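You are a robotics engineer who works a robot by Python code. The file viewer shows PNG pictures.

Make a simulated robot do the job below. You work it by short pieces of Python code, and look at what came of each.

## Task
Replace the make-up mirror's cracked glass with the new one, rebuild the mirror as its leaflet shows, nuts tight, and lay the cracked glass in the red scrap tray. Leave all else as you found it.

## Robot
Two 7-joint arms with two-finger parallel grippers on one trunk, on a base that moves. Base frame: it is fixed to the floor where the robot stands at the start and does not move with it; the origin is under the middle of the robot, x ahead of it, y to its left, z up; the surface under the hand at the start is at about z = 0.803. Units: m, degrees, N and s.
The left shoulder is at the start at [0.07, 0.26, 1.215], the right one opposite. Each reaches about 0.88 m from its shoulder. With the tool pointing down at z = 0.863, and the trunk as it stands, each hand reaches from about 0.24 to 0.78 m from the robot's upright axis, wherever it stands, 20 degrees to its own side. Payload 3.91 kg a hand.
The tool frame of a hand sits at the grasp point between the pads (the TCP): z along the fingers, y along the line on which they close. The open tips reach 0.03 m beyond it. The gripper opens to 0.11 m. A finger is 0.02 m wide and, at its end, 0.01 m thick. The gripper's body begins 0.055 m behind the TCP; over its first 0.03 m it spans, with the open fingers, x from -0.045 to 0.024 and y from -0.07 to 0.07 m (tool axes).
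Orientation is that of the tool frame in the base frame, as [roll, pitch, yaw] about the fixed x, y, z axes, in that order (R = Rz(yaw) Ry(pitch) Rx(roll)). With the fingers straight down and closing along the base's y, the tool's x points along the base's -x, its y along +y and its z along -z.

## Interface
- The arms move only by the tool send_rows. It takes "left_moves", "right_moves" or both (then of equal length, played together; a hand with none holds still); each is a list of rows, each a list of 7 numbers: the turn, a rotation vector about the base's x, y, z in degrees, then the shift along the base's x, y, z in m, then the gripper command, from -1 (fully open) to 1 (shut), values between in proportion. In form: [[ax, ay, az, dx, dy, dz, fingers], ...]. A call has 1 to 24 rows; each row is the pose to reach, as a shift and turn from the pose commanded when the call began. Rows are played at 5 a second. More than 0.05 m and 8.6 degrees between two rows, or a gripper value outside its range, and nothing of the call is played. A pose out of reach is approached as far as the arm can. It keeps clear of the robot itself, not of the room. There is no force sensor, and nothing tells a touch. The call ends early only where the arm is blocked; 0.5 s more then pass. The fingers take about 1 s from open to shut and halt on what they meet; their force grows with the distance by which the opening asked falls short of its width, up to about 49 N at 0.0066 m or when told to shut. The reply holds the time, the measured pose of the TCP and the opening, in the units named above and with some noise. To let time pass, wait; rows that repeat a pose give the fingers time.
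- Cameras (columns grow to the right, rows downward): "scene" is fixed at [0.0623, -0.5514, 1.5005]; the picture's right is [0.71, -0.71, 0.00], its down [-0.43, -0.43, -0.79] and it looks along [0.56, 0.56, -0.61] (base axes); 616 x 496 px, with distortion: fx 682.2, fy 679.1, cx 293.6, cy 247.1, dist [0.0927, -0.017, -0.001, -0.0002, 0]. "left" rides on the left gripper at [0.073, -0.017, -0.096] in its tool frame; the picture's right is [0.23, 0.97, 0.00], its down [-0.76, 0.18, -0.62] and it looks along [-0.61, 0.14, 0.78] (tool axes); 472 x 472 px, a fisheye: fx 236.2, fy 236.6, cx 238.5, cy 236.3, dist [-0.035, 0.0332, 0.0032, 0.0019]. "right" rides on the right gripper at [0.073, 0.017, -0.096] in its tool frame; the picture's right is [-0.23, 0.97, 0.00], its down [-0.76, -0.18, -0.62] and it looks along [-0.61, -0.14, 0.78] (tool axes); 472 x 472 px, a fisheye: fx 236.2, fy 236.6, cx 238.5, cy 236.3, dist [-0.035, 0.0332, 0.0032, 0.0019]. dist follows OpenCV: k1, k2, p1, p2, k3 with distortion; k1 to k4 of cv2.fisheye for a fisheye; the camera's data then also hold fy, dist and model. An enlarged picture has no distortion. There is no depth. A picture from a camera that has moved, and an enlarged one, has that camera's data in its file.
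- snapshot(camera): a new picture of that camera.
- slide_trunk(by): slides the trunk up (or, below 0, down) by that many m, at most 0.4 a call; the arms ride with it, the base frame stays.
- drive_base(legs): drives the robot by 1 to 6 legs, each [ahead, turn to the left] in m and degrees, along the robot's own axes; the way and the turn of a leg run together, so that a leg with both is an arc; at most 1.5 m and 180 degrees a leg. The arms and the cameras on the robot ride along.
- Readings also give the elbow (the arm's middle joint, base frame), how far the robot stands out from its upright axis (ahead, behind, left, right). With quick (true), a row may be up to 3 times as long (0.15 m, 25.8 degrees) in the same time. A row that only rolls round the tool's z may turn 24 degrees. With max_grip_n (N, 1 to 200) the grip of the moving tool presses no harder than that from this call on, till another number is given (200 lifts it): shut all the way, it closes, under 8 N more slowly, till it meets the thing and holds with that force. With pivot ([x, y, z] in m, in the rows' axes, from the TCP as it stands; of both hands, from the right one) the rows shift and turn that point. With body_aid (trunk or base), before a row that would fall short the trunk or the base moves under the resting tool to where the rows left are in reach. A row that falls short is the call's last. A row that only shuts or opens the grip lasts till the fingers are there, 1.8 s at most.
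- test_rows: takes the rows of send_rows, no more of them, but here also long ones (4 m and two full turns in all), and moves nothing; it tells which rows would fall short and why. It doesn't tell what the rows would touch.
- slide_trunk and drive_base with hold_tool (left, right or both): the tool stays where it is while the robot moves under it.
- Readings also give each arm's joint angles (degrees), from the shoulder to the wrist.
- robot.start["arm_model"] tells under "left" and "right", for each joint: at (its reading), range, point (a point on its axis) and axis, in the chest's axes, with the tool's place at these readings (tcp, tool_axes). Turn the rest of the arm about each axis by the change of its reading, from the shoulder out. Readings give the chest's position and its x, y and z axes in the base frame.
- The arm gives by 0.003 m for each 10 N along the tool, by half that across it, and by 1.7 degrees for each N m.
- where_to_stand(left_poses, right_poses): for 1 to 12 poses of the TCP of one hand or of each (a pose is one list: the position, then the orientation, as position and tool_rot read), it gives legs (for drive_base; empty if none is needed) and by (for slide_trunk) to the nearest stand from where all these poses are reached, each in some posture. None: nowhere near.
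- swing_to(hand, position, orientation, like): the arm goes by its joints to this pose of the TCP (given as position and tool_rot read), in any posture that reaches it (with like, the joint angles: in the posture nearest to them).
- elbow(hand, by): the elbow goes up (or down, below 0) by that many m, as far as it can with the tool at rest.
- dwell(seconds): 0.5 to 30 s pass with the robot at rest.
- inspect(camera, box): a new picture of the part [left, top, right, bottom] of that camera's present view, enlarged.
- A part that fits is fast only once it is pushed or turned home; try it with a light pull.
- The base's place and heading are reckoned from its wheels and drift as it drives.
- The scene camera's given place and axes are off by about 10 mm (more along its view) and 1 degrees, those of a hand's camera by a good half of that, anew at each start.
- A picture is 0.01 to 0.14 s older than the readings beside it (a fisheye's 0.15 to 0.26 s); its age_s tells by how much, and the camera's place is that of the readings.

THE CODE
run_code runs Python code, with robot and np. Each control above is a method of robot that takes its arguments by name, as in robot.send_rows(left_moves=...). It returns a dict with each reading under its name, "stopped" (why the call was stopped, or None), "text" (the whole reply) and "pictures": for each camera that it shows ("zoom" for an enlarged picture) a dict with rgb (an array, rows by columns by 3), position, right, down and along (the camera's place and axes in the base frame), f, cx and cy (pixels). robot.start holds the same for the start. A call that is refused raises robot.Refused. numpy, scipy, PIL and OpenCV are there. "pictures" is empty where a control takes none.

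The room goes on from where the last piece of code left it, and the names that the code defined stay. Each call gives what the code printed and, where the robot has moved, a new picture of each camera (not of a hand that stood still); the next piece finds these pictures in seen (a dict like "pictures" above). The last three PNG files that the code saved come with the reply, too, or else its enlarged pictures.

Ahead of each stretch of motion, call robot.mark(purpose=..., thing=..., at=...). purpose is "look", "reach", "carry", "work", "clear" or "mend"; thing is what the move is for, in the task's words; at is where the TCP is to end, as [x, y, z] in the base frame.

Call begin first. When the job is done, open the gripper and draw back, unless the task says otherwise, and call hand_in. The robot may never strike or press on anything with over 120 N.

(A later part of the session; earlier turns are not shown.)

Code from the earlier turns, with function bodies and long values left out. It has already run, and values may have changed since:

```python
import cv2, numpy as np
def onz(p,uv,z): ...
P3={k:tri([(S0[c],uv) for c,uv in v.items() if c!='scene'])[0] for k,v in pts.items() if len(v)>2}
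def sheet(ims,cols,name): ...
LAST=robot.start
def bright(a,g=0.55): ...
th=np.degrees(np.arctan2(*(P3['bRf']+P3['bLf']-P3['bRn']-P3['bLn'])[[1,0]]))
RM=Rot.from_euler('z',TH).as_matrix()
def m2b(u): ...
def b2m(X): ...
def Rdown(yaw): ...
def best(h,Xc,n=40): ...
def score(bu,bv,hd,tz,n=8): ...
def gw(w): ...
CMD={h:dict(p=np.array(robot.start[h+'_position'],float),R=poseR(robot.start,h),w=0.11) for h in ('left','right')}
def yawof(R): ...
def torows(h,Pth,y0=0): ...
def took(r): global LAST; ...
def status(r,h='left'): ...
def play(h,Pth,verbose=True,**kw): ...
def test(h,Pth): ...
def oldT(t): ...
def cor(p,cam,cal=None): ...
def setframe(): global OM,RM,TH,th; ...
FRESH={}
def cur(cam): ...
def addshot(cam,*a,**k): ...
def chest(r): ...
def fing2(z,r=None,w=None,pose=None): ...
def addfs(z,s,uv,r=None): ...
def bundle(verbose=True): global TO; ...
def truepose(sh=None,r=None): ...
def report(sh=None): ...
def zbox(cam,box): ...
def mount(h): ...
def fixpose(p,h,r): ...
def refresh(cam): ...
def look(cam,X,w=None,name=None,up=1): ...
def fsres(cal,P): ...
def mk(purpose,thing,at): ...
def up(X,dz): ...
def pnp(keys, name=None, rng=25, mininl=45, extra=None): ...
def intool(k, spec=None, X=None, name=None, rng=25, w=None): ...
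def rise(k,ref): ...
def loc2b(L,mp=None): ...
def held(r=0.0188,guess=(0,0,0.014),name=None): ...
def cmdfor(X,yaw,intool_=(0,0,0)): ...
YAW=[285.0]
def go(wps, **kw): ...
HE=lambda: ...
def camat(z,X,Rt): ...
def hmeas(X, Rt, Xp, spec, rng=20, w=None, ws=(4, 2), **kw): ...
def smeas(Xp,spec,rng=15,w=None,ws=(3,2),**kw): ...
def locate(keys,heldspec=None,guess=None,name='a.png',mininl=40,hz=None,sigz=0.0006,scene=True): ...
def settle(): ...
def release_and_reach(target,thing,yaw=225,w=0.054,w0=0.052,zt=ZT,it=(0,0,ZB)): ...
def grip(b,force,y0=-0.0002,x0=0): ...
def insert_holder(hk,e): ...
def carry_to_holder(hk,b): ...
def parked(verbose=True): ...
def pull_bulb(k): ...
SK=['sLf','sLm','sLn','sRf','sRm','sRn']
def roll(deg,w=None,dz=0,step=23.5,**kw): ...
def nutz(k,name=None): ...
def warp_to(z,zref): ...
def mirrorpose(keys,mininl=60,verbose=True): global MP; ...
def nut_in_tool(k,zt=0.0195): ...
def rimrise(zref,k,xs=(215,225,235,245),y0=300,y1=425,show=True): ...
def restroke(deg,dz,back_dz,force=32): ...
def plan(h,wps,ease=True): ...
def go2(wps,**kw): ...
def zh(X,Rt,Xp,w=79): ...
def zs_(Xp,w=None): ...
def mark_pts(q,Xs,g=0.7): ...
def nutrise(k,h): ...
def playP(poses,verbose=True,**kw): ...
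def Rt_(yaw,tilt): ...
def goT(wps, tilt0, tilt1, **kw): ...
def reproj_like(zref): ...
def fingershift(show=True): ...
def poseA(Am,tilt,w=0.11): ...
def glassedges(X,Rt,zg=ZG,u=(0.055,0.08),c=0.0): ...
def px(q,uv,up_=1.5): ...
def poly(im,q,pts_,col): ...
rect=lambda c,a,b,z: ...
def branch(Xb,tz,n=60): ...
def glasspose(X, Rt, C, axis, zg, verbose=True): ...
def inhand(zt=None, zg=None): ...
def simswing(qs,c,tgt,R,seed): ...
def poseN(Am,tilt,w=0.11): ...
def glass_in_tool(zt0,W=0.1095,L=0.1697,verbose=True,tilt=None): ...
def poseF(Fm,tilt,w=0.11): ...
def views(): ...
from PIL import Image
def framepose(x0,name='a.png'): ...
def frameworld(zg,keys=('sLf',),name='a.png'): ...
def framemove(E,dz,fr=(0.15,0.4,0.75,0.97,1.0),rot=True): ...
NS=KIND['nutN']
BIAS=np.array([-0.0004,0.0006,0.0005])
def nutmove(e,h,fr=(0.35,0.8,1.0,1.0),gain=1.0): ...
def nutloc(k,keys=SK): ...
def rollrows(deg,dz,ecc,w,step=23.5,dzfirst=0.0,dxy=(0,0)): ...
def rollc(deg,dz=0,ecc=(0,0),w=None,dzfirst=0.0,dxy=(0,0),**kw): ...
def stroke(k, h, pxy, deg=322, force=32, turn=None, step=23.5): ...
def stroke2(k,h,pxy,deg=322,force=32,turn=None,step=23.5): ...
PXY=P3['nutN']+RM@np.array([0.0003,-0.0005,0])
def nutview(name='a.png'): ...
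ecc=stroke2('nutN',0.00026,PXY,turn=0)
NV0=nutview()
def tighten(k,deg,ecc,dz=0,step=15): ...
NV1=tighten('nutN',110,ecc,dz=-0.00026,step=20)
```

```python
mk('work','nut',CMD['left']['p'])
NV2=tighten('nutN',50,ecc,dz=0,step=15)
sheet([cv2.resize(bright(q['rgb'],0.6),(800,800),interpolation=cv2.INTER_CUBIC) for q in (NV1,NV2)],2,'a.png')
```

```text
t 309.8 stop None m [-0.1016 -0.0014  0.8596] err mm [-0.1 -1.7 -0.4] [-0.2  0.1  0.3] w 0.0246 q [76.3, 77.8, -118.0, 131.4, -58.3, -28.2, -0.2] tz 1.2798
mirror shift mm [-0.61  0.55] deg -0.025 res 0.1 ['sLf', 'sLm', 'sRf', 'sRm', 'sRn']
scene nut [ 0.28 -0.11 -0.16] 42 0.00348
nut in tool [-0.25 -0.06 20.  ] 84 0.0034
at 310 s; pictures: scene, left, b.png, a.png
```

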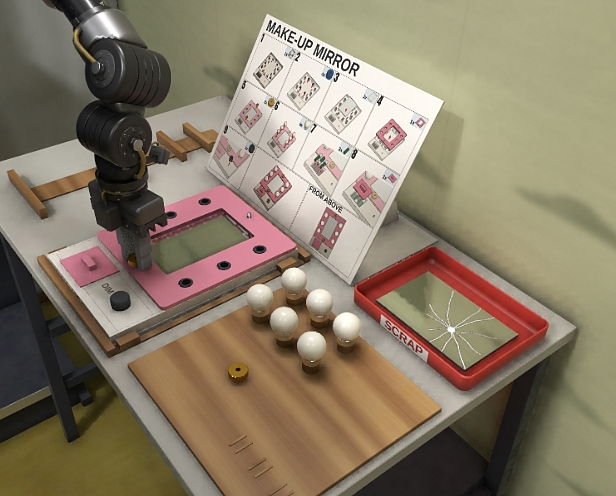

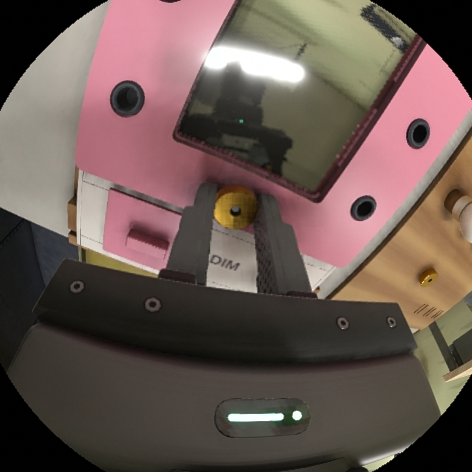

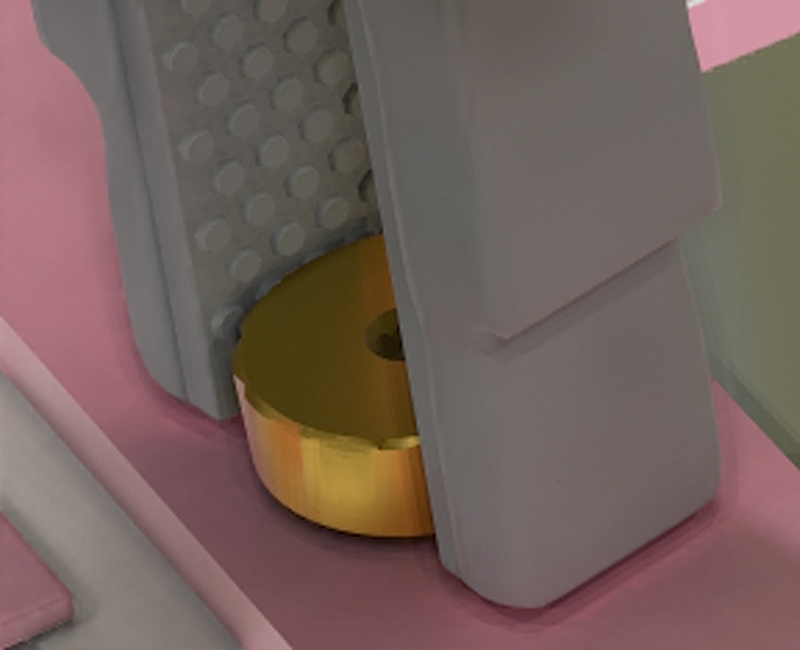

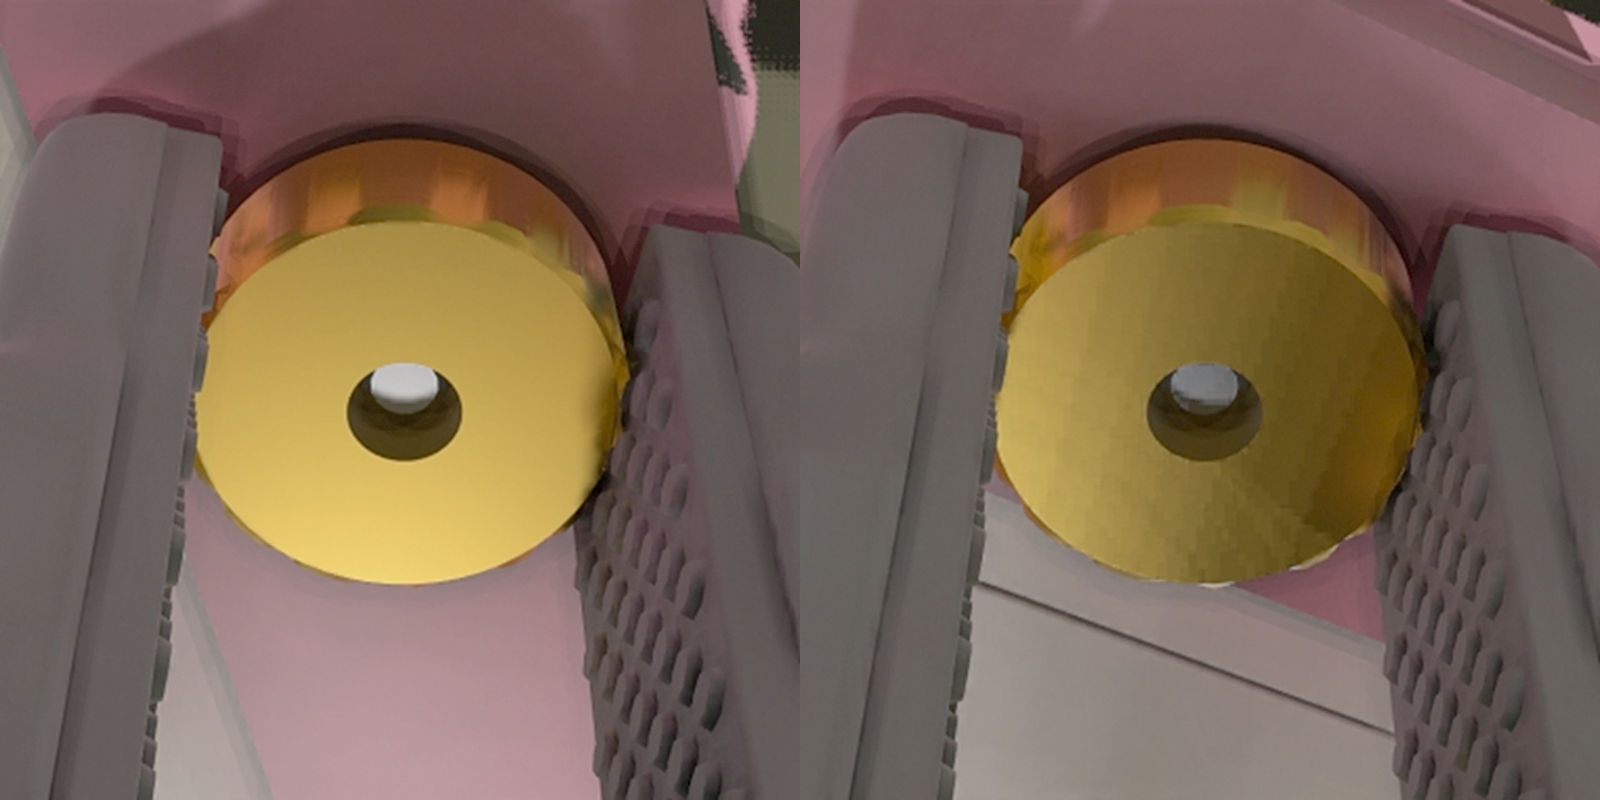

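```python
mk('work','nut',CMD['left']['p'])
NV3=tighten('nutN',50,ecc,dz=0,step=15)
sheet([cv2.resize(bright(q['rgb'],0.6),(800,800),interpolation=cv2.INTER_CUBIC) for q in (NV2,NV3)],2,'a.png'); print(YAW)
```

```text
t 311.2 stop None m [-0.1017 -0.0007  0.8602] err mm [-0.2 -0.8  0.2] [0.2 0.1 0.3] w 0.0246 q [76.8, 77.4, -118.6, 131.4, -58.3, -28.3, -49.8] tz 1.2805
mirror shift mm [-0.61  0.55] deg -0.023 res 0.1 ['sLf', 'sLm', 'sRf', 'sRm', 'sRn']
scene nut [-0.24  0.09 -2.02] 24 0.00312
nut in tool [-0.25 -0.07 20.  ] 89 0.0034
[np.float64(142.0)]
at 311 s; pictures: scene, left, b.png, a.png
```

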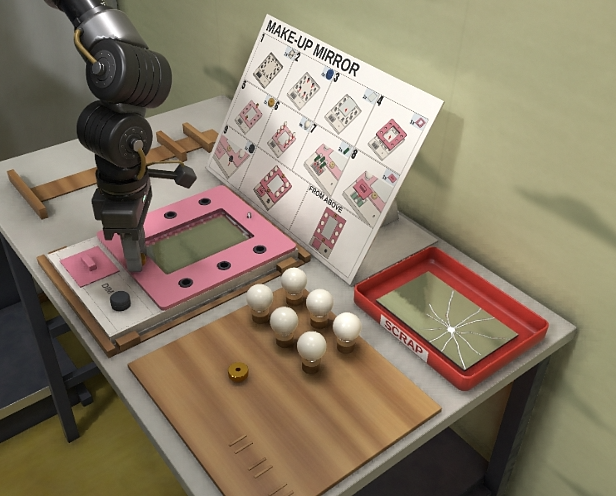

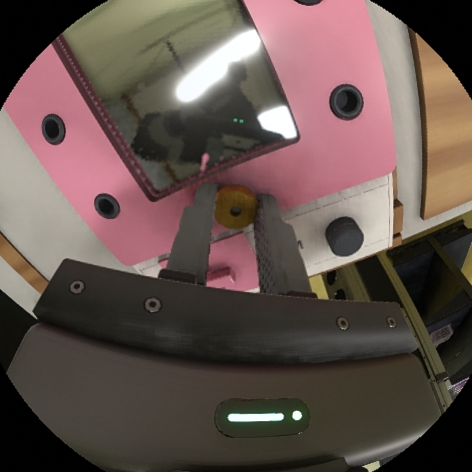

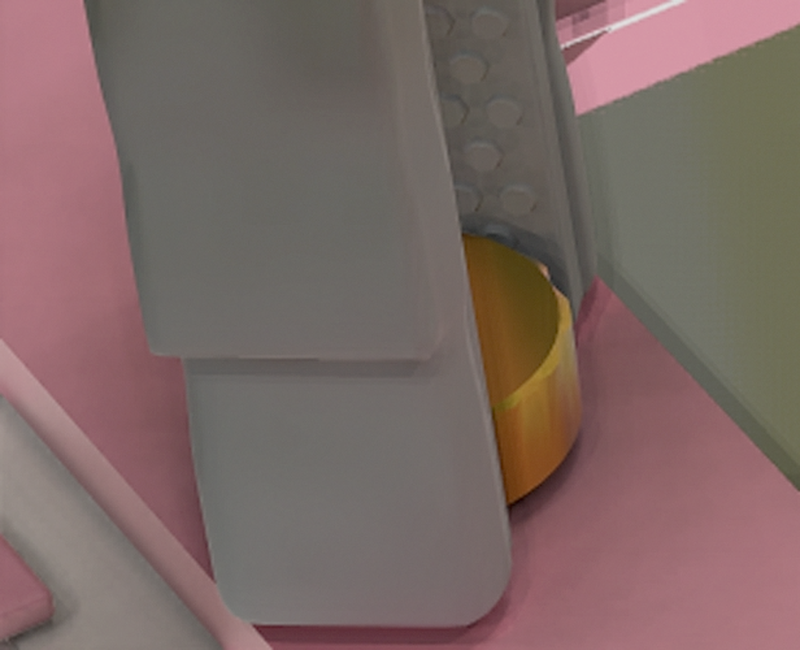

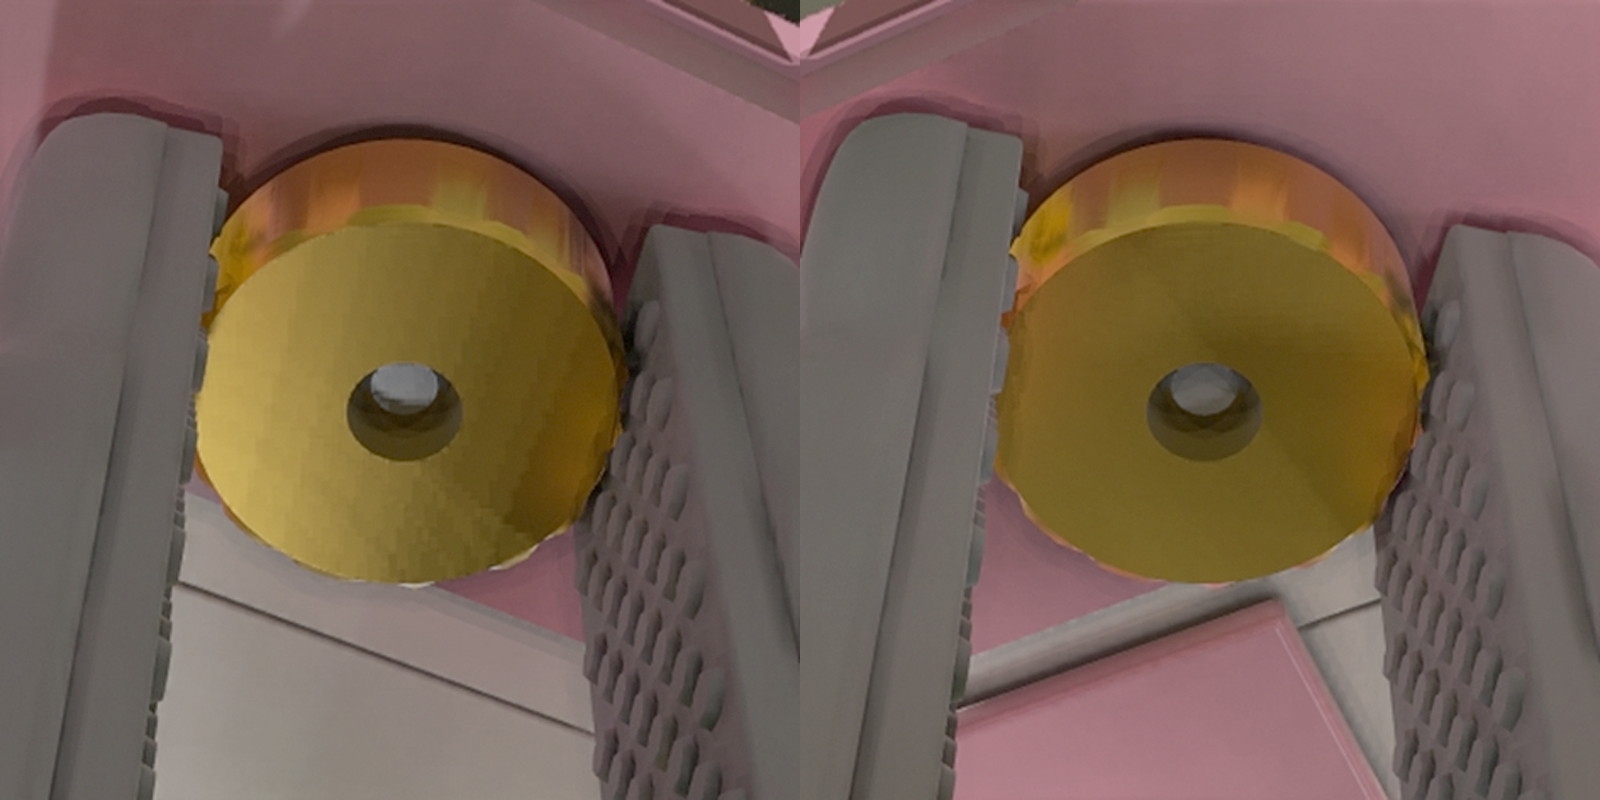

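```python
mk('work','nut',CMD['left']['p'])
NV4=tighten('nutN',40,ecc,dz=0,step=12)
sheet([cv2.resize(bright(q['rgb'],0.6),(800,800),interpolation=cv2.INTER_CUBIC) for q in (NV3,NV4)],2,'a.png'); print(YAW)
```

```text
t 312.6 stop None m [-0.102  -0.0008  0.8604] err mm [-0.4 -0.8  0.4] [0.2 0.  0.1] w 0.0249 q [75.0, 77.5, -116.5, 131.4, -59.0, -28.4, -89.8] tz 1.2806
mirror shift mm [-0.6   0.55] deg -0.031 res 0.09 ['sLf', 'sLm', 'sRf', 'sRm', 'sRn']
scene nut [ 0.03 -0.01 -0.24] 90 0.00335
nut in tool [-0.12 -0.1  20.  ] 90 0.00339
[np.float64(102.0)]
at 313 s; pictures: scene, left, b.png, a.png
```

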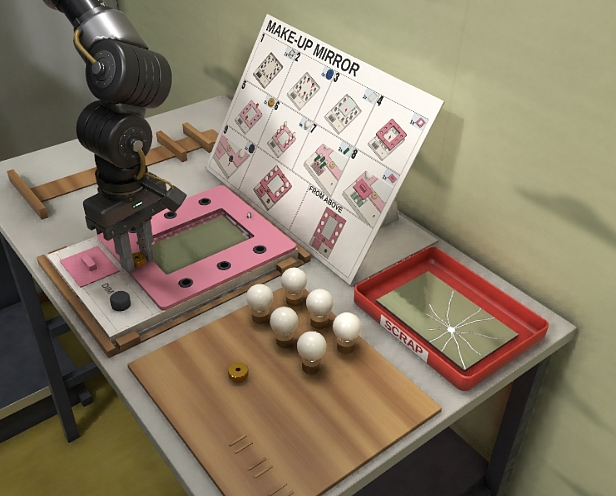

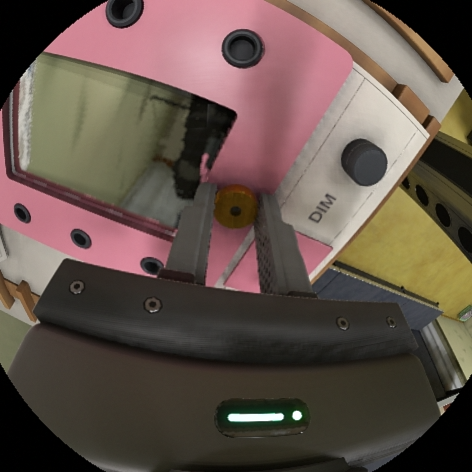

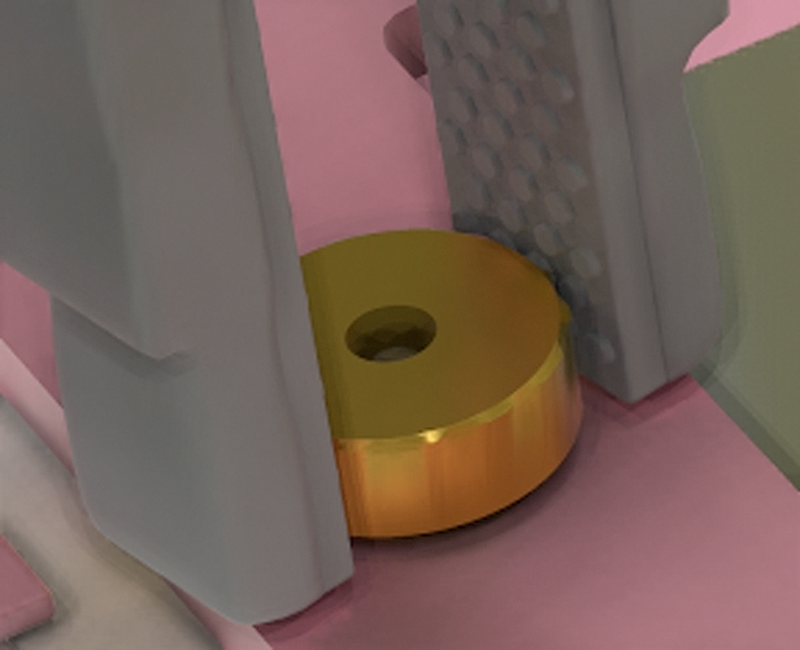

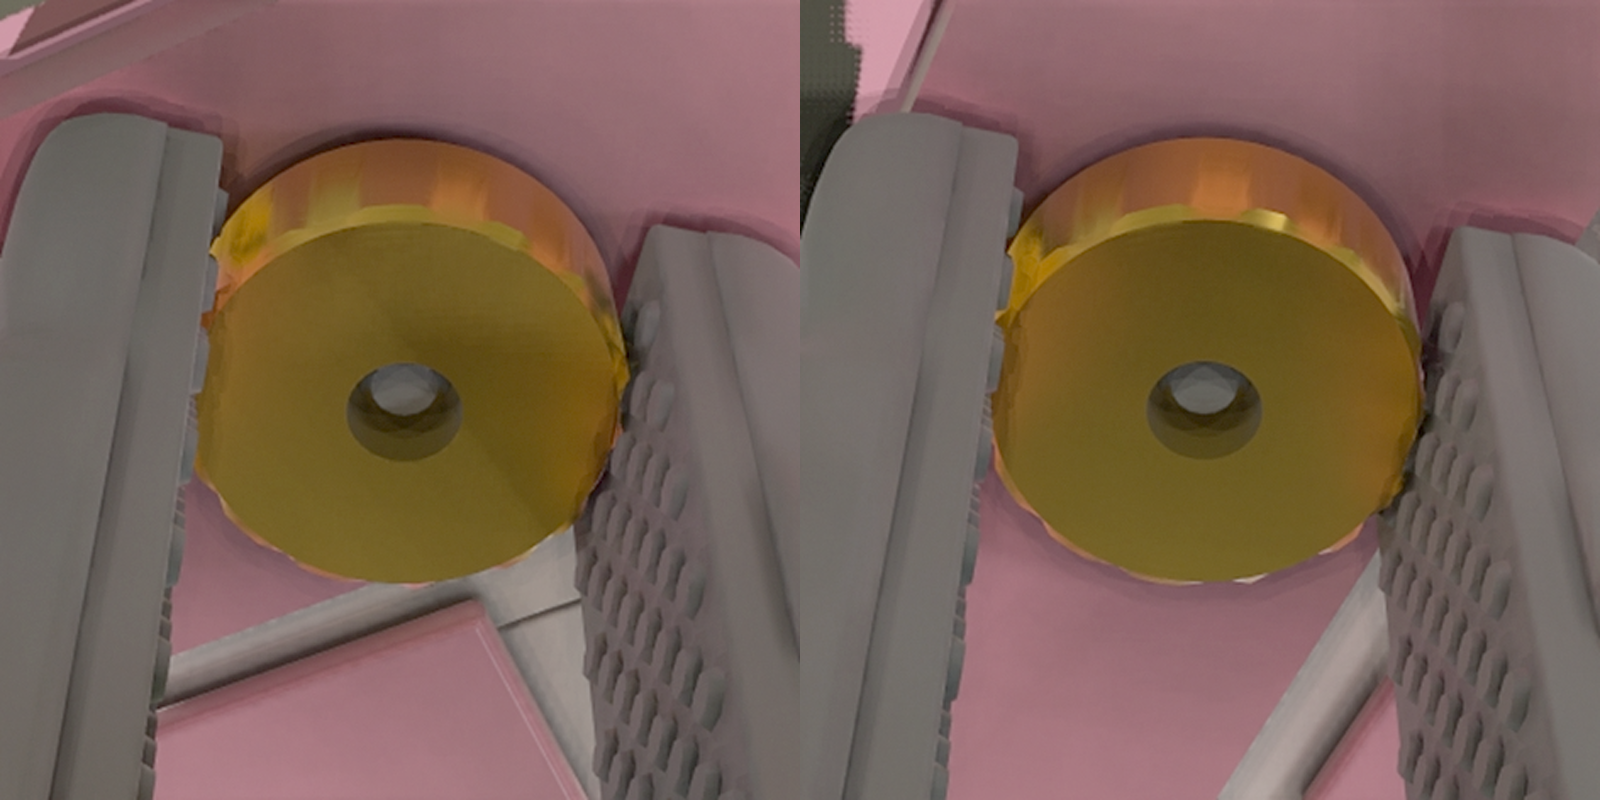

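```python
def unwrap(q,b,r0=0.0105,r1=0.0145):
    X0=CMD['left']['p']+RM@BIAS; R0=CMD['left']['R']
    a=np.radians(np.arange(-70,70,0.25)); zz=np.linspace(0,0.010,40)
    q0=camat(q,np.zeros(3),np.eye(3)) if False else q
    return a
S4=zs_(P3['nutN'],24)
mk('work','nut',CMD['left']['p'])
Pth=rollrows(-20,0,ecc,0.0,step=8); Pth=np.vstack([[*CMD['left']['p'],0,0.0],Pth,Pth[-1]])
r=play('left',Pth,max_grip_n=200); YAW[0]+=-20; settle()
mirrorpose(SK); nutrise('nutN',0.0); nut_in_tool('nutN',0.0200); NV5=nutview(); S5=zs_(P3['nutN'],24)
sheet([cv2.resize(bright(q['rgb'],0.6),(800,800),interpolation=cv2.INTER_CUBIC) for q in (NV4,NV5)],2,'a.png'); print(YAW)
sheet([bright(q['rgb'],0.6) for q in (S4,S5)],2,'b.png')
```

```text
t 313.9 stop None m [-0.1021 -0.0006  0.8603] err mm [-0.4 -0.5  0.3] [-0.  -0.1  0.9] w 0.0242 q [73.1, 77.3, -115.4, 130.7, -58.1, -28.9, -110.0] tz 1.2861
mirror shift mm [-0.6   0.57] deg -0.031 res 0.16 ['sLf', 'sLm', 'sLn', 'sRf', 'sRm', 'sRn']
scene nut [ 0.03 -0.01 -0.25] 90 0.00335
nut in tool [-0.09 -0.07 20.  ] 90 0.00339
[np.float64(82.0)]
at 314 s; pictures: scene, left, a.png, b.png
```

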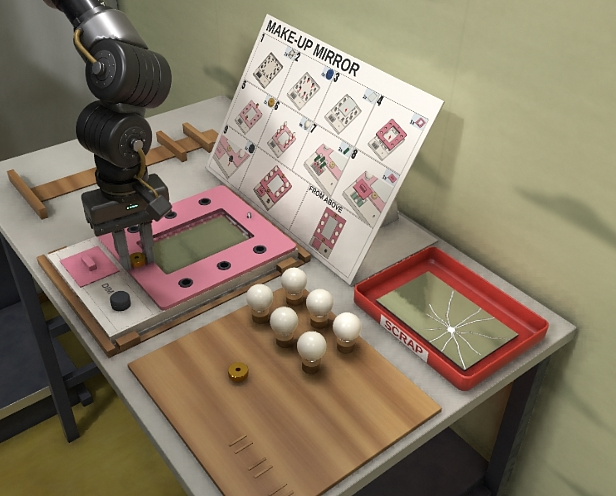

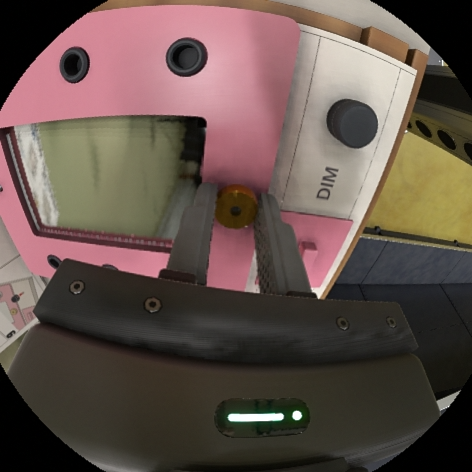

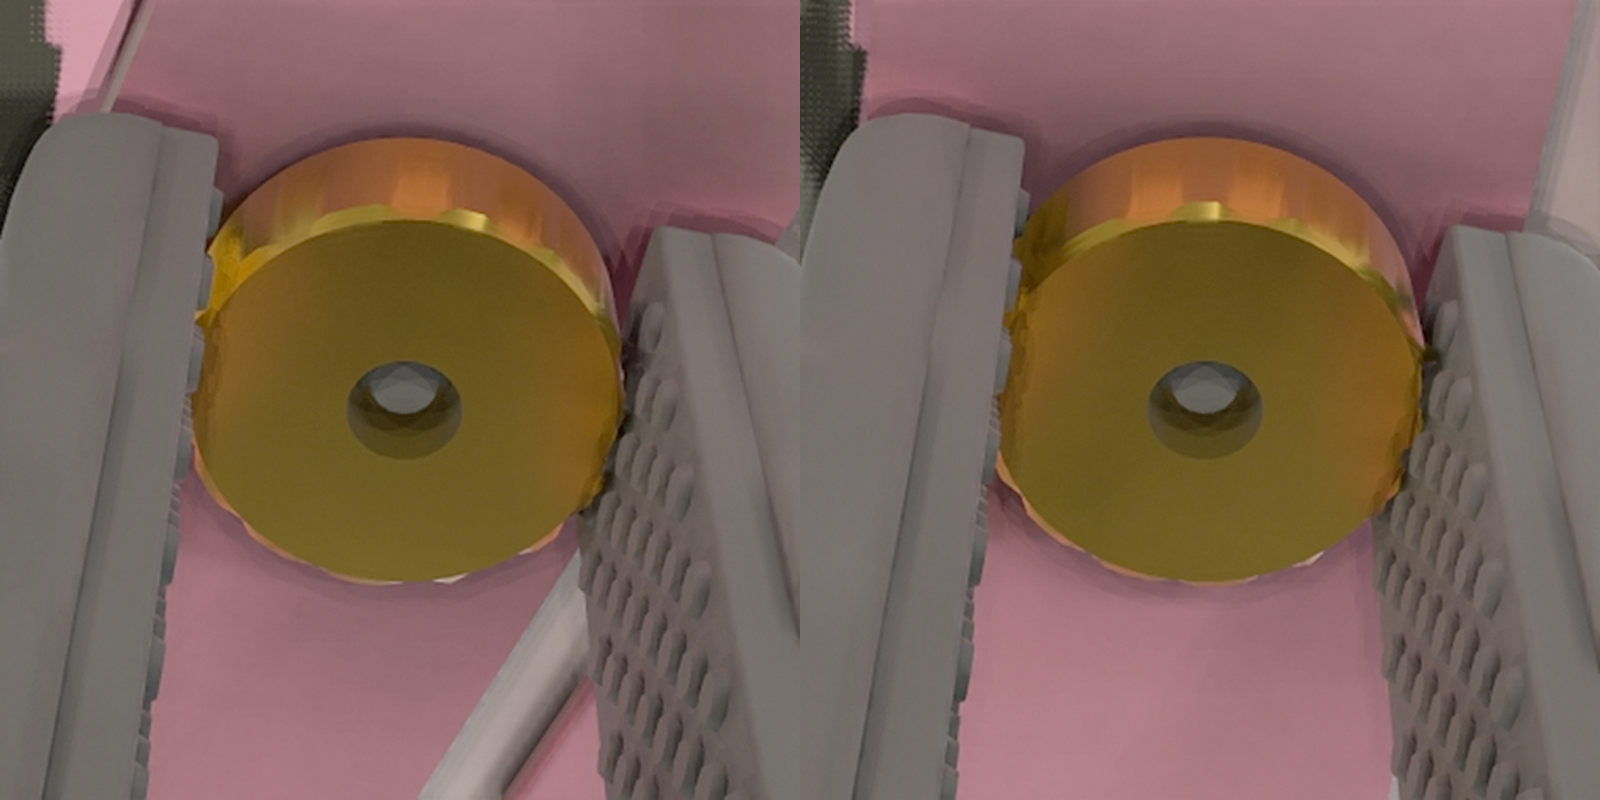

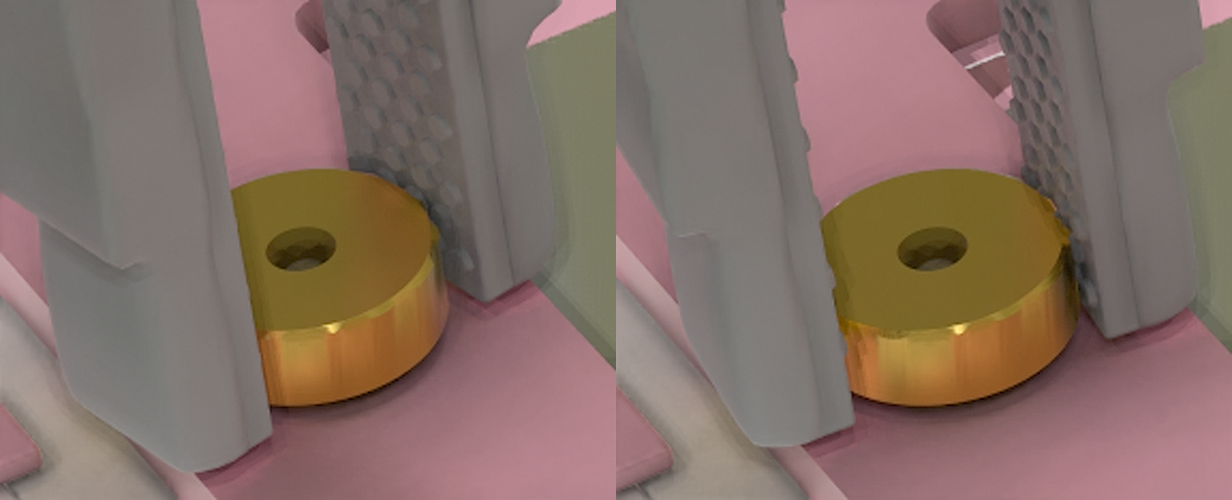

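```python
p=CMD['left']['p'].copy()
BIAS=np.array([0.0,0.0007,0.0007])
mk('clear','nut',up(p,0.03))
play('left',np.array([[*p,0,0.045]]),verbose=False)
g=cmdfor(P3['pF'],235,[0,-0.0002,0.0200])
mk('reach','nut',g)
wps=[dict(p=up(p,0.018),v=0.015),dict(p=up(p,0.035),yaw=YAW[0]+10,v=0.03,b=0.012),dict(p=up(g,0.040),yaw=228,b=0.008),dict(p=up(g,0.018),yaw=235,v=0.011),dict(p=g,v=0.008)]
go(wps,dry=True); go(wps); settle()
X,Rt,_=locate(['pF','ph1','ph2','ph3','ph4','ph5','ph6','sRn','sRm','sRf'])
ft=hmeas(X,Rt,P3['pF'],NS,rng=60); print(b2m(ft['X']).round(4),ft['inl'],ft['r'],(Rt.T@(ft['X']-X)*1e3).round(1))
f2=smeas(P3['pF'],NS,rng=40); print(b2m(onz(f2['q'],f2['uv'],0.8205)).round(4),f2['inl'],f2['r'])
mirrorpose(SK); nutrise('nutN',0)
```

```text
25 rows
every row is in reach
t 320.5 stop None m [-0.0957 -0.2607  0.8405] err mm [-1.3  0.8  0.7] [0.1 0.  0.2] w 0.0451 q [76.7, 31.1, -112.1, 113.5, -67.4, -21.8, 76.8] tz 1.2862
loc ['pF', 'ph1', 'ph2', 'ph3']   res 0.7 true-cmd [-0.1  0.4  1.4] rot [0.02 0.08 0.16] held None
[-0.0944 -0.2603  0.8205] 90 0.003372186452740902 [ 0.4 -0.3 20.7]
[-0.0945 -0.2605  0.8205] 90 0.0033656456912203223
mirror shift mm [-0.57  0.55] deg -0.017 res 0.06999999999999999 ['sLm', 'sLn', 'sRn']
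scene nut [-0.    0.   -0.24] 90 0.00336
at 321 s; pictures: scene, left, a.png, b.png
```

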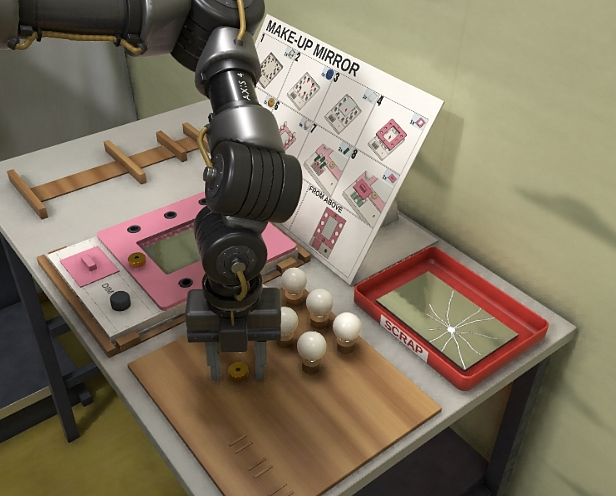

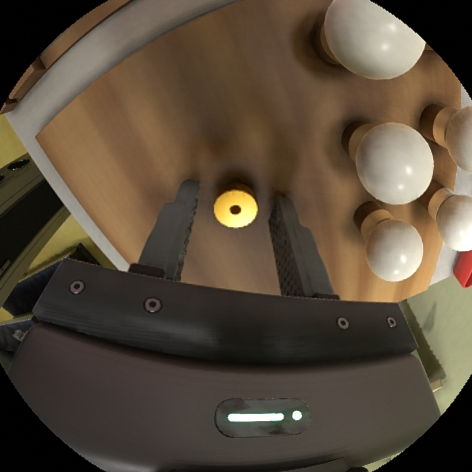

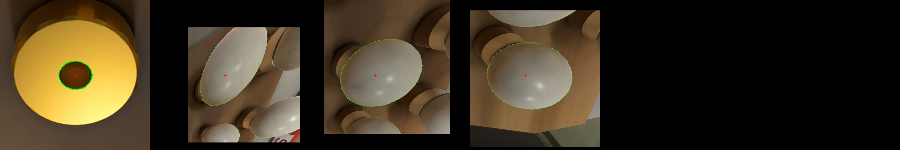

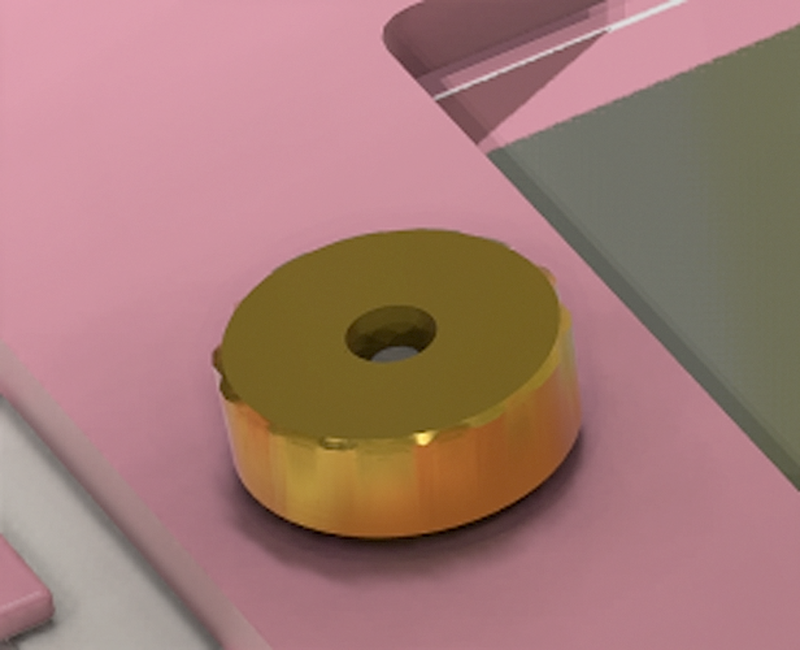

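```python
R=CMD['left']['R']; g=CMD['left']['p']+R@np.array([0.0002,0,0.0005])
mk('reach','nut',g)
playP([(g,R,0.0)],max_grip_n=32); settle(); bn=nut_in_tool('nutN',0.0199)
assert 0.023<LAST['left_gripper_width']<0.027 and np.abs(bn[:2]).max()<0.002
p=CMD['left']['p'].copy()
BIAS=np.array([0.0003,0.0007,0.0007])
hov=cmdfor(up(P3['nutF'],0.0115),374,bn)
mk('carry','nut',up(hov,-0.008))
wps=[dict(p=up(p,0.012),v=0.01),dict(p=[p[0],p[1],0.895],yaw=245,v=0.03,b=0.015),dict(p=m2b([-0.055,-0.13,0.908]),yaw=295,v=0.035,b=0.04),dict(p=[hov[0],hov[1],0.888],yaw=372,v=0.035,b=0.006),dict(p=hov,yaw=374,v=0.008)]
go(wps,dry=True); go(wps); settle()
print(LAST['left joints allow a turn about the tool\'s z of'])
mirrorpose(SK)
e,b=nutloc('nutF')
```

```text
t 321.9 stop None m [-0.0953 -0.2609  0.8402] err mm [-1.1  0.4  0.9] [0.1 0.  0.2] w 0.0249 q [76.6, 31.1, -112.0, 113.3, -67.4, -21.7, 76.6] tz 1.2862
nut in tool [-0.36 -0.09 19.9 ] 90 0.00339
22 rows
every row is in reach
t 326.7 stop None m [0.1009 0.0012 0.8723] err mm [0.5 1.3 0.6] [-0.1  0.1 -0.1] w 0.0249 q [79.0, 68.0, -107.8, 90.3, -62.0, -4.3, 157.1] tz 1.2914
[330.0, -10.0]
mirror shift mm [-0.59  0.55] deg -0.03 res 0.11000000000000001 ['sLf', 'sLm', 'sLn', 'sRf', 'sRm', 'sRn']
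loc ['sLf', 'sLm', 'sRf'] hand scene res 0.5 true-cmd [-0.4  0.5  0.3] rot [-0.05  0.02 -0.13] held [ 0.6 -0.3 18.4]
nut-stud [-1.61 -0.58 12.61]
at 327 s; pictures: scene, left, a.png
```

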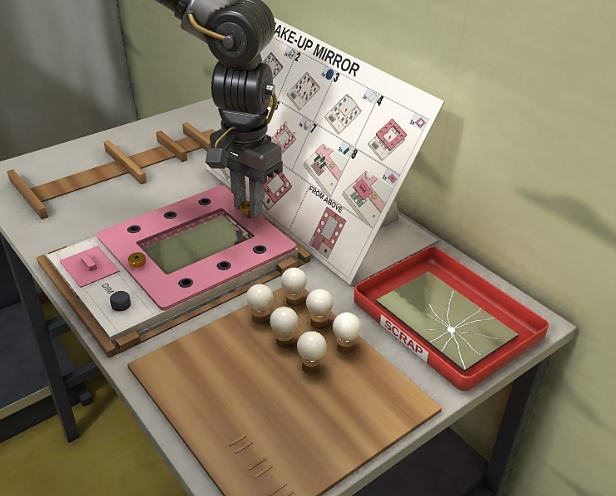

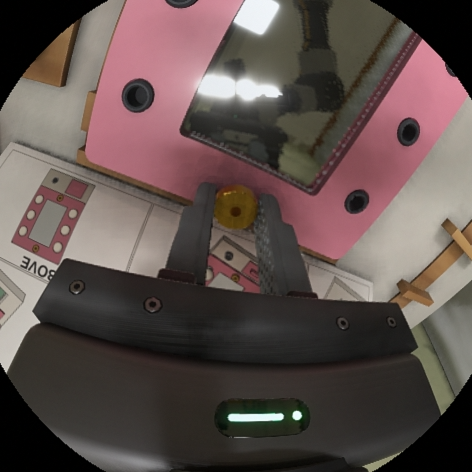

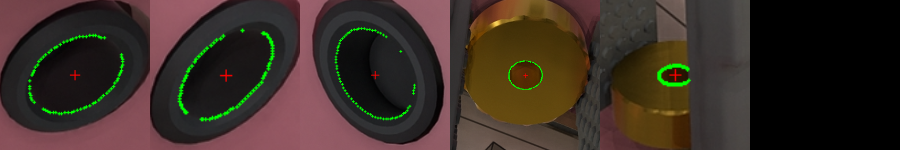

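```python
nutmove(np.array([-0.0013,-0.0005,0.0121]),0.0098,fr=(0.5,1.0,1.0),gain=0.75)
e,b=nutloc('nutF')
X,Rt,_=locate(SK+['nutN'],name=None)
for zt in (0.0184,0.0194):
    b_=nut_in_tool('nutN',zt); print(((X+Rt@b_-P3['nutF'])@RM*1e3).round(2))
ft=smeas(X+Rt@b_,NS); 
for h in (0.009,0.010,0.011): print(h,((onz(ft['q'],ft['uv'],0.841+h)-P3['nutF'])@RM*1e3).round(2),ft['inl'])
Image.fromarray(bright(zs_(up(P3['nutF'],0.003),40)['rgb'],0.7)).resize((1232,1000)).save('b.png')
```

```text
t 327.3 stop None m [0.1009 0.0012 0.8709] err mm [-0.5  1.1  1.5] [-0.   0.1 -0.2] w 0.0249 q [78.8, 67.9, -107.8, 89.9, -61.7, -4.2, 156.8] tz 1.2914
loc ['sLf', 'sLm', 'sRf'] hand scene res 0.5 true-cmd [-1.3  0.9  1.2] rot [ 0.04  0.11 -0.17] held [ 0.  -0.2 19.2]
nut-stud [-0.99  0.45 10.45]
loc ['sLf', 'sLm', 'sRf']   res 0.3 true-cmd [-1.3  1.   1.2] rot [ 0.04  0.11 -0.17] held None
nut in tool [ 0.58 -0.3  18.4 ] 90 0.00336
[-1.5   0.24 11.19]
nut in tool [-0.05 -0.16 19.4 ] 90 0.00339
[-0.92  0.52 10.19]
0.009 [0.23 2.2  9.02] 74
0.01 [-0.55  0.99 10.02] 74
0.011 [-1.33 -0.22 11.02] 74
at 327 s; pictures: scene, a.png, b.png
```

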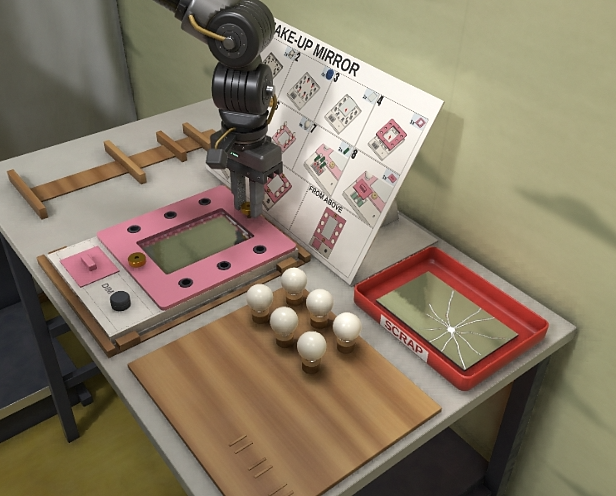

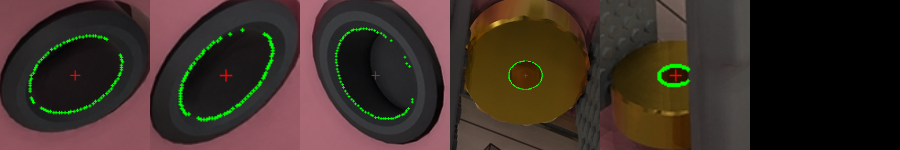

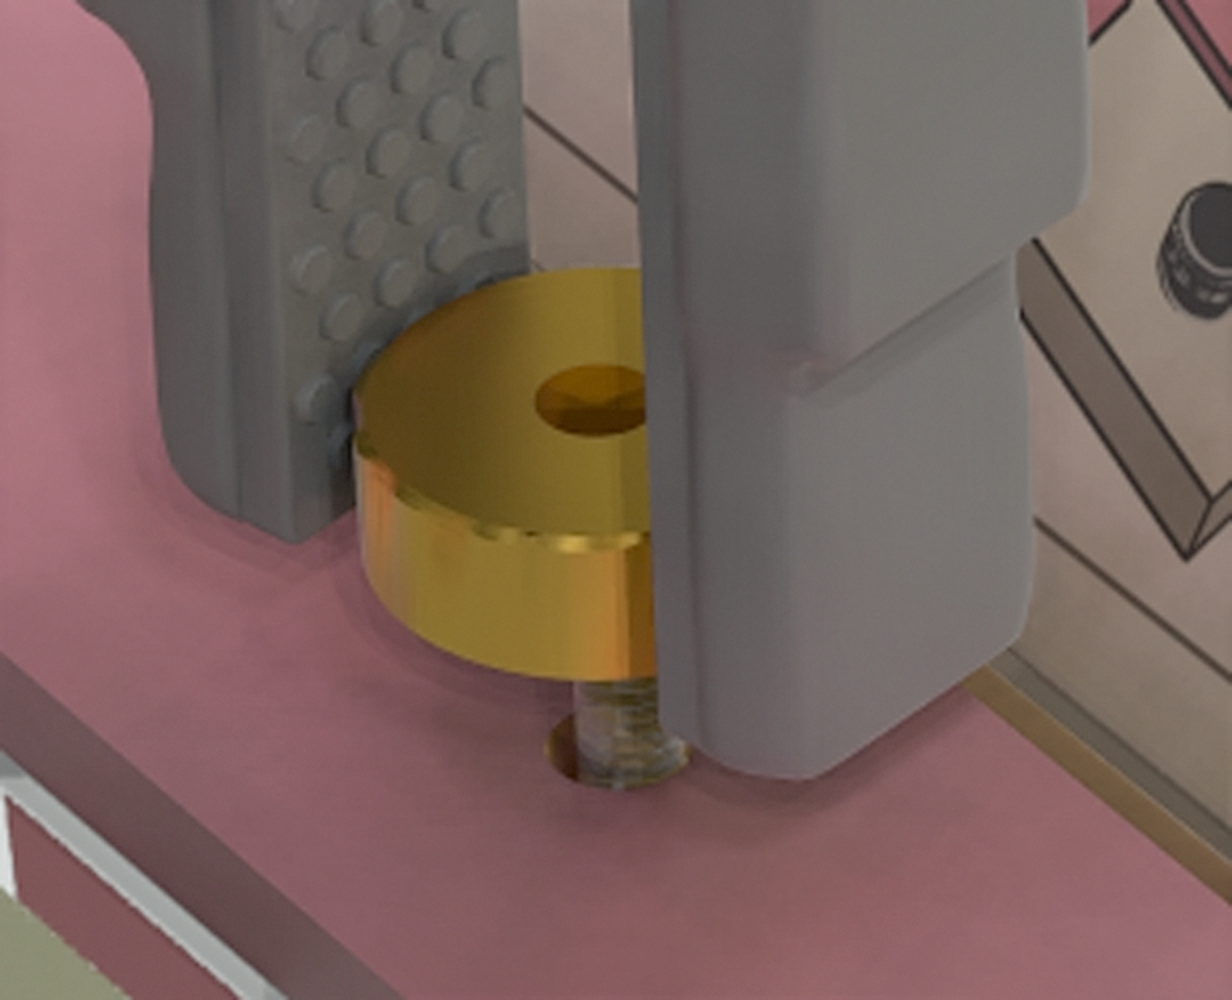

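```python
bn=np.array([0.0,-0.0002,0.0192])
nutmove(np.array([-0.0009,0.0003,0.01045]),0.0036,fr=(0.02,0.12,0.35,0.65,0.92,1.0,1.0),gain=1.0)
e,b=nutloc('nutF'); mirrorpose(SK); nutrise('nutF',0.0035)
```

```text
t 328.8 stop None m [ 0.1015 -0.0006  0.8636] err mm [-0.9 -0.4  1.1] [-0.   0.1 -0.2] w 0.0249 q [77.9, 67.3, -107.9, 88.8, -60.8, -4.1, 156.4] tz 1.292
loc ['sLf', 'sLm', 'sRf'] hand scene res 0.6 true-cmd [-1.   0.8  1.5] rot [ 0.05  0.11 -0.2 ] held [ 0.2 -0.2 19.1]
nut-stud [ 0.06 -0.08  3.99]
mirror shift mm [-0.4   0.54] deg -0.012 res 0.12 ['sLf', 'sLm', 'sLn', 'sRf', 'sRm', 'sRn']
scene nut [ 0.01 -0.01  3.82] 74 0.00332
at 329 s; pictures: scene, left, a.png, b.png
```

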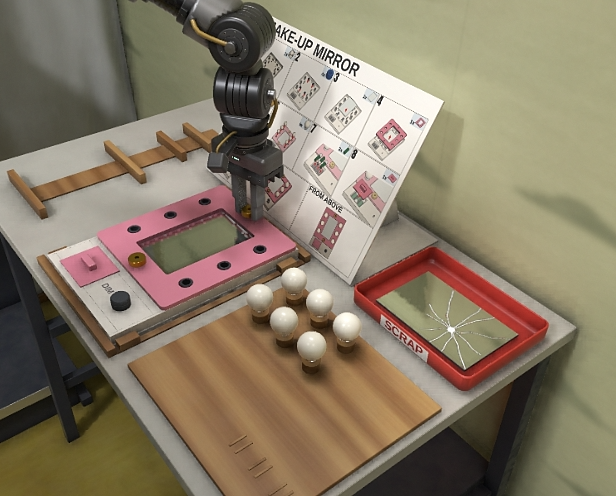

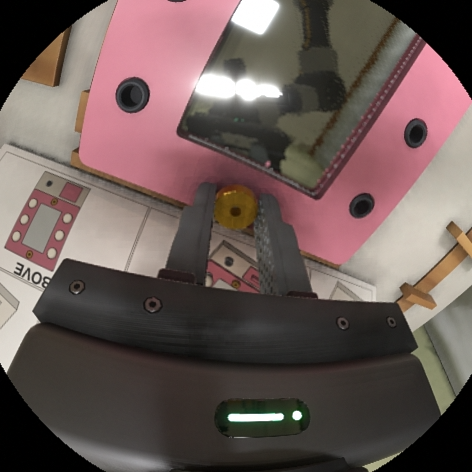

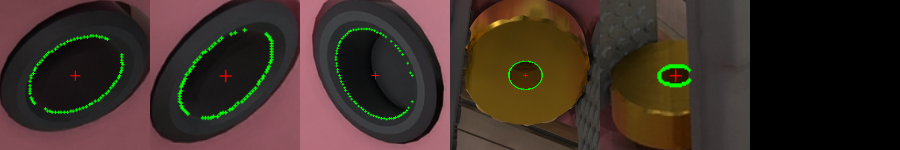

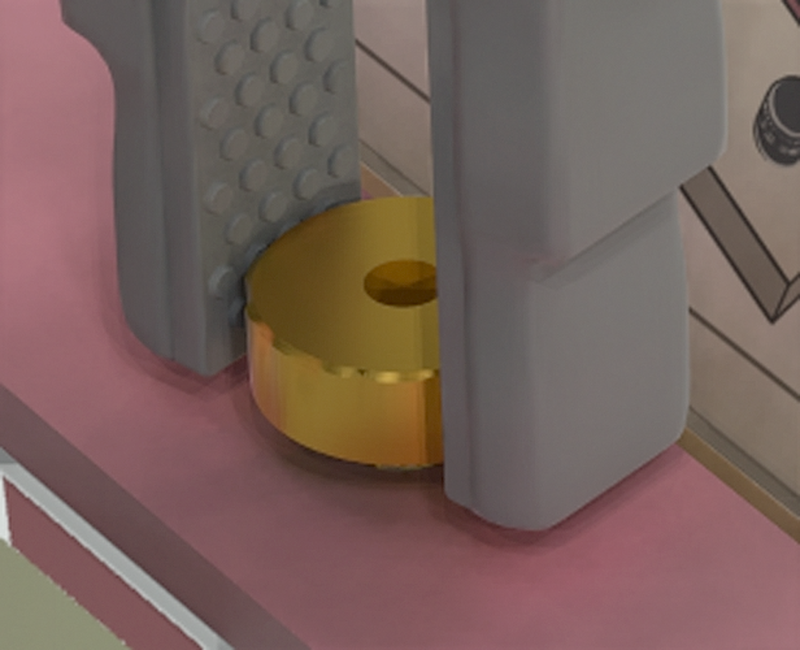

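```python
mk('work','nut',CMD['left']['p'])
rollc(-322,-0.0009,(0.0001,0.0),dzfirst=-0.0009); settle()
mirrorpose(SK); h,inl=nutrise('nutF',0.003); b=nut_in_tool('nutN',0.0192); print(b2m(CMD['left']['p']),b2m(P3['nutF']))
```

```text
t 332.4 stop None m [ 0.102  -0.0019  0.8628] err mm [-0.6 -1.7  2.1] [ 0.1 -0.2 -0.1] w 0.0249 q [88.4, 64.7, -126.0, 89.7, -52.5, -0.5, -161.7] tz 1.2953
mirror shift mm [-0.41  0.54] deg -0.015 res 0.13 ['sLf', 'sLm', 'sLn', 'sRf', 'sRm', 'sRn']
scene nut [ 0.03 -0.02  2.93] 90 0.00333
nut in tool [ 0.18 -0.19 19.2 ] 90 0.00338
[ 0.1024 -0.0001  0.8607] [0.1014 0.0005 0.841 ]
at 332 s; pictures: scene, left, b.png
```

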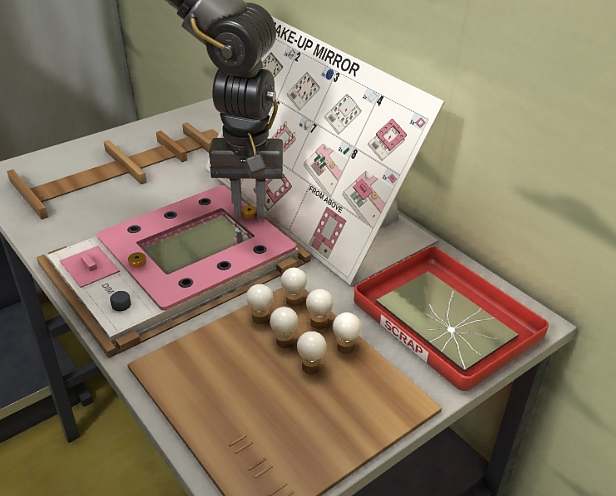

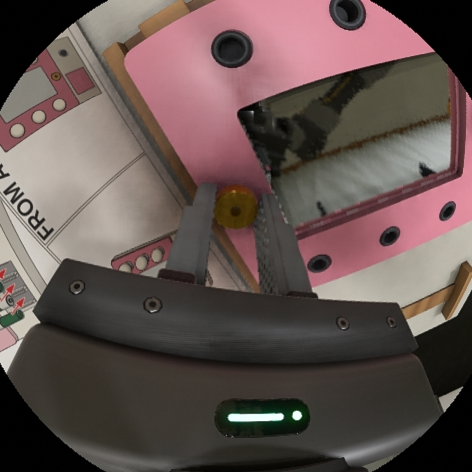

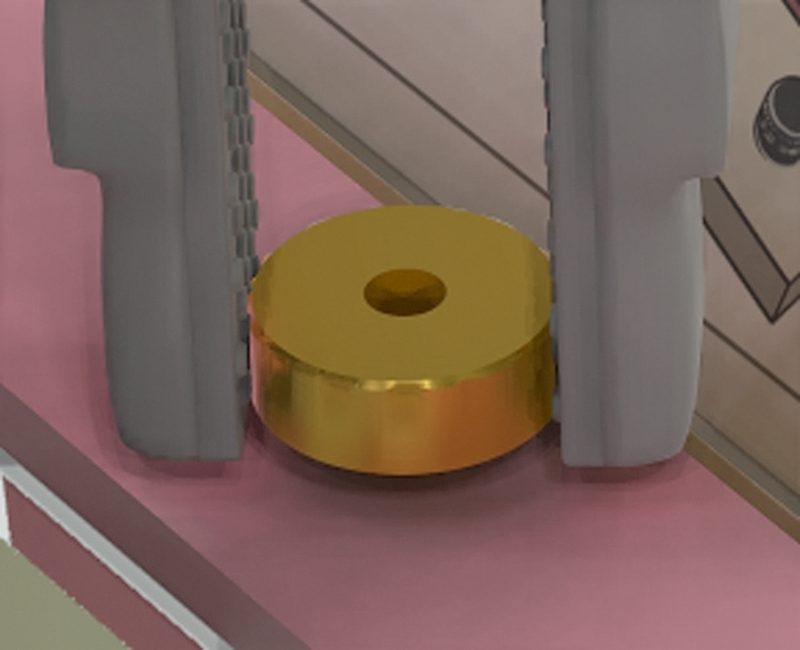

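```python
PXY=CMD['left']['p']+RM@np.array([-0.0004,0.0,0])
h=0.00293
for i in range(3):
    mk('work','nut',np.r_[PXY[:2],0.860+h-0.0009])
    ecc=stroke2('nutF',h,PXY)
    mirrorpose(SK); hm,inl=nutrise('nutF',h-0.0009)
    assert abs(hm*1e-3-(h-0.000894))<0.0004, 'unexpected height'
    h=hm*1e-3
    PXY=PXY+Rdown(th+374)@np.array([ecc[0],ecc[1],0])*0.5
```

```text
ecc [-0.1   0.14] 90
t 341.2 stop None m [ 0.1033 -0.0006  0.8626] err mm [ 1.1 -0.7  0.6] [0.1 0.1 0. ] w 0.0245 q [89.1, 64.8, -126.2, 90.0, -53.2, -0.4, -161.5] tz 1.2902
mirror shift mm [-0.4   0.53] deg -0.02 res 0.13999999999999999 ['sLf', 'sLm', 'sLn', 'sRf', 'sRm', 'sRn']
scene nut [ 0.02 -0.01  2.06] 90 0.00334
ecc [-0.02  0.16] 90
t 349.8 stop None m [ 0.1021 -0.0003  0.8609] err mm [-0.1 -0.4 -0.2] [ 0.1 -0.   0. ] w 0.0245 q [90.8, 64.4, -128.8, 90.3, -52.0, 0.1, -160.9] tz 1.2892
mirror shift mm [-0.53  0.54] deg -0.028 res 0.12 ['sLf', 'sLm', 'sLn', 'sRf', 'sRm', 'sRn']
scene nut [ 0.02 -0.01  1.13] 90 0.00334
ecc [-0.   0.2] 90
t 358.7 stop None m [0.1018 0.0007 0.8606] err mm [-0.3  0.6  0.4] [0.  0.1 0. ] w 0.0246 q [88.7, 64.6, -126.5, 89.7, -52.4, -0.3, -161.6] tz 1.2925
mirror shift mm [-0.56  0.56] deg -0.025 res 0.11000000000000001 ['sLf', 'sLm', 'sLn', 'sRf', 'sRm', 'sRn']
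scene nut [ 0.02 -0.02  0.23] 90 0.00334
at 359 s; pictures: scene, left, b.png
```

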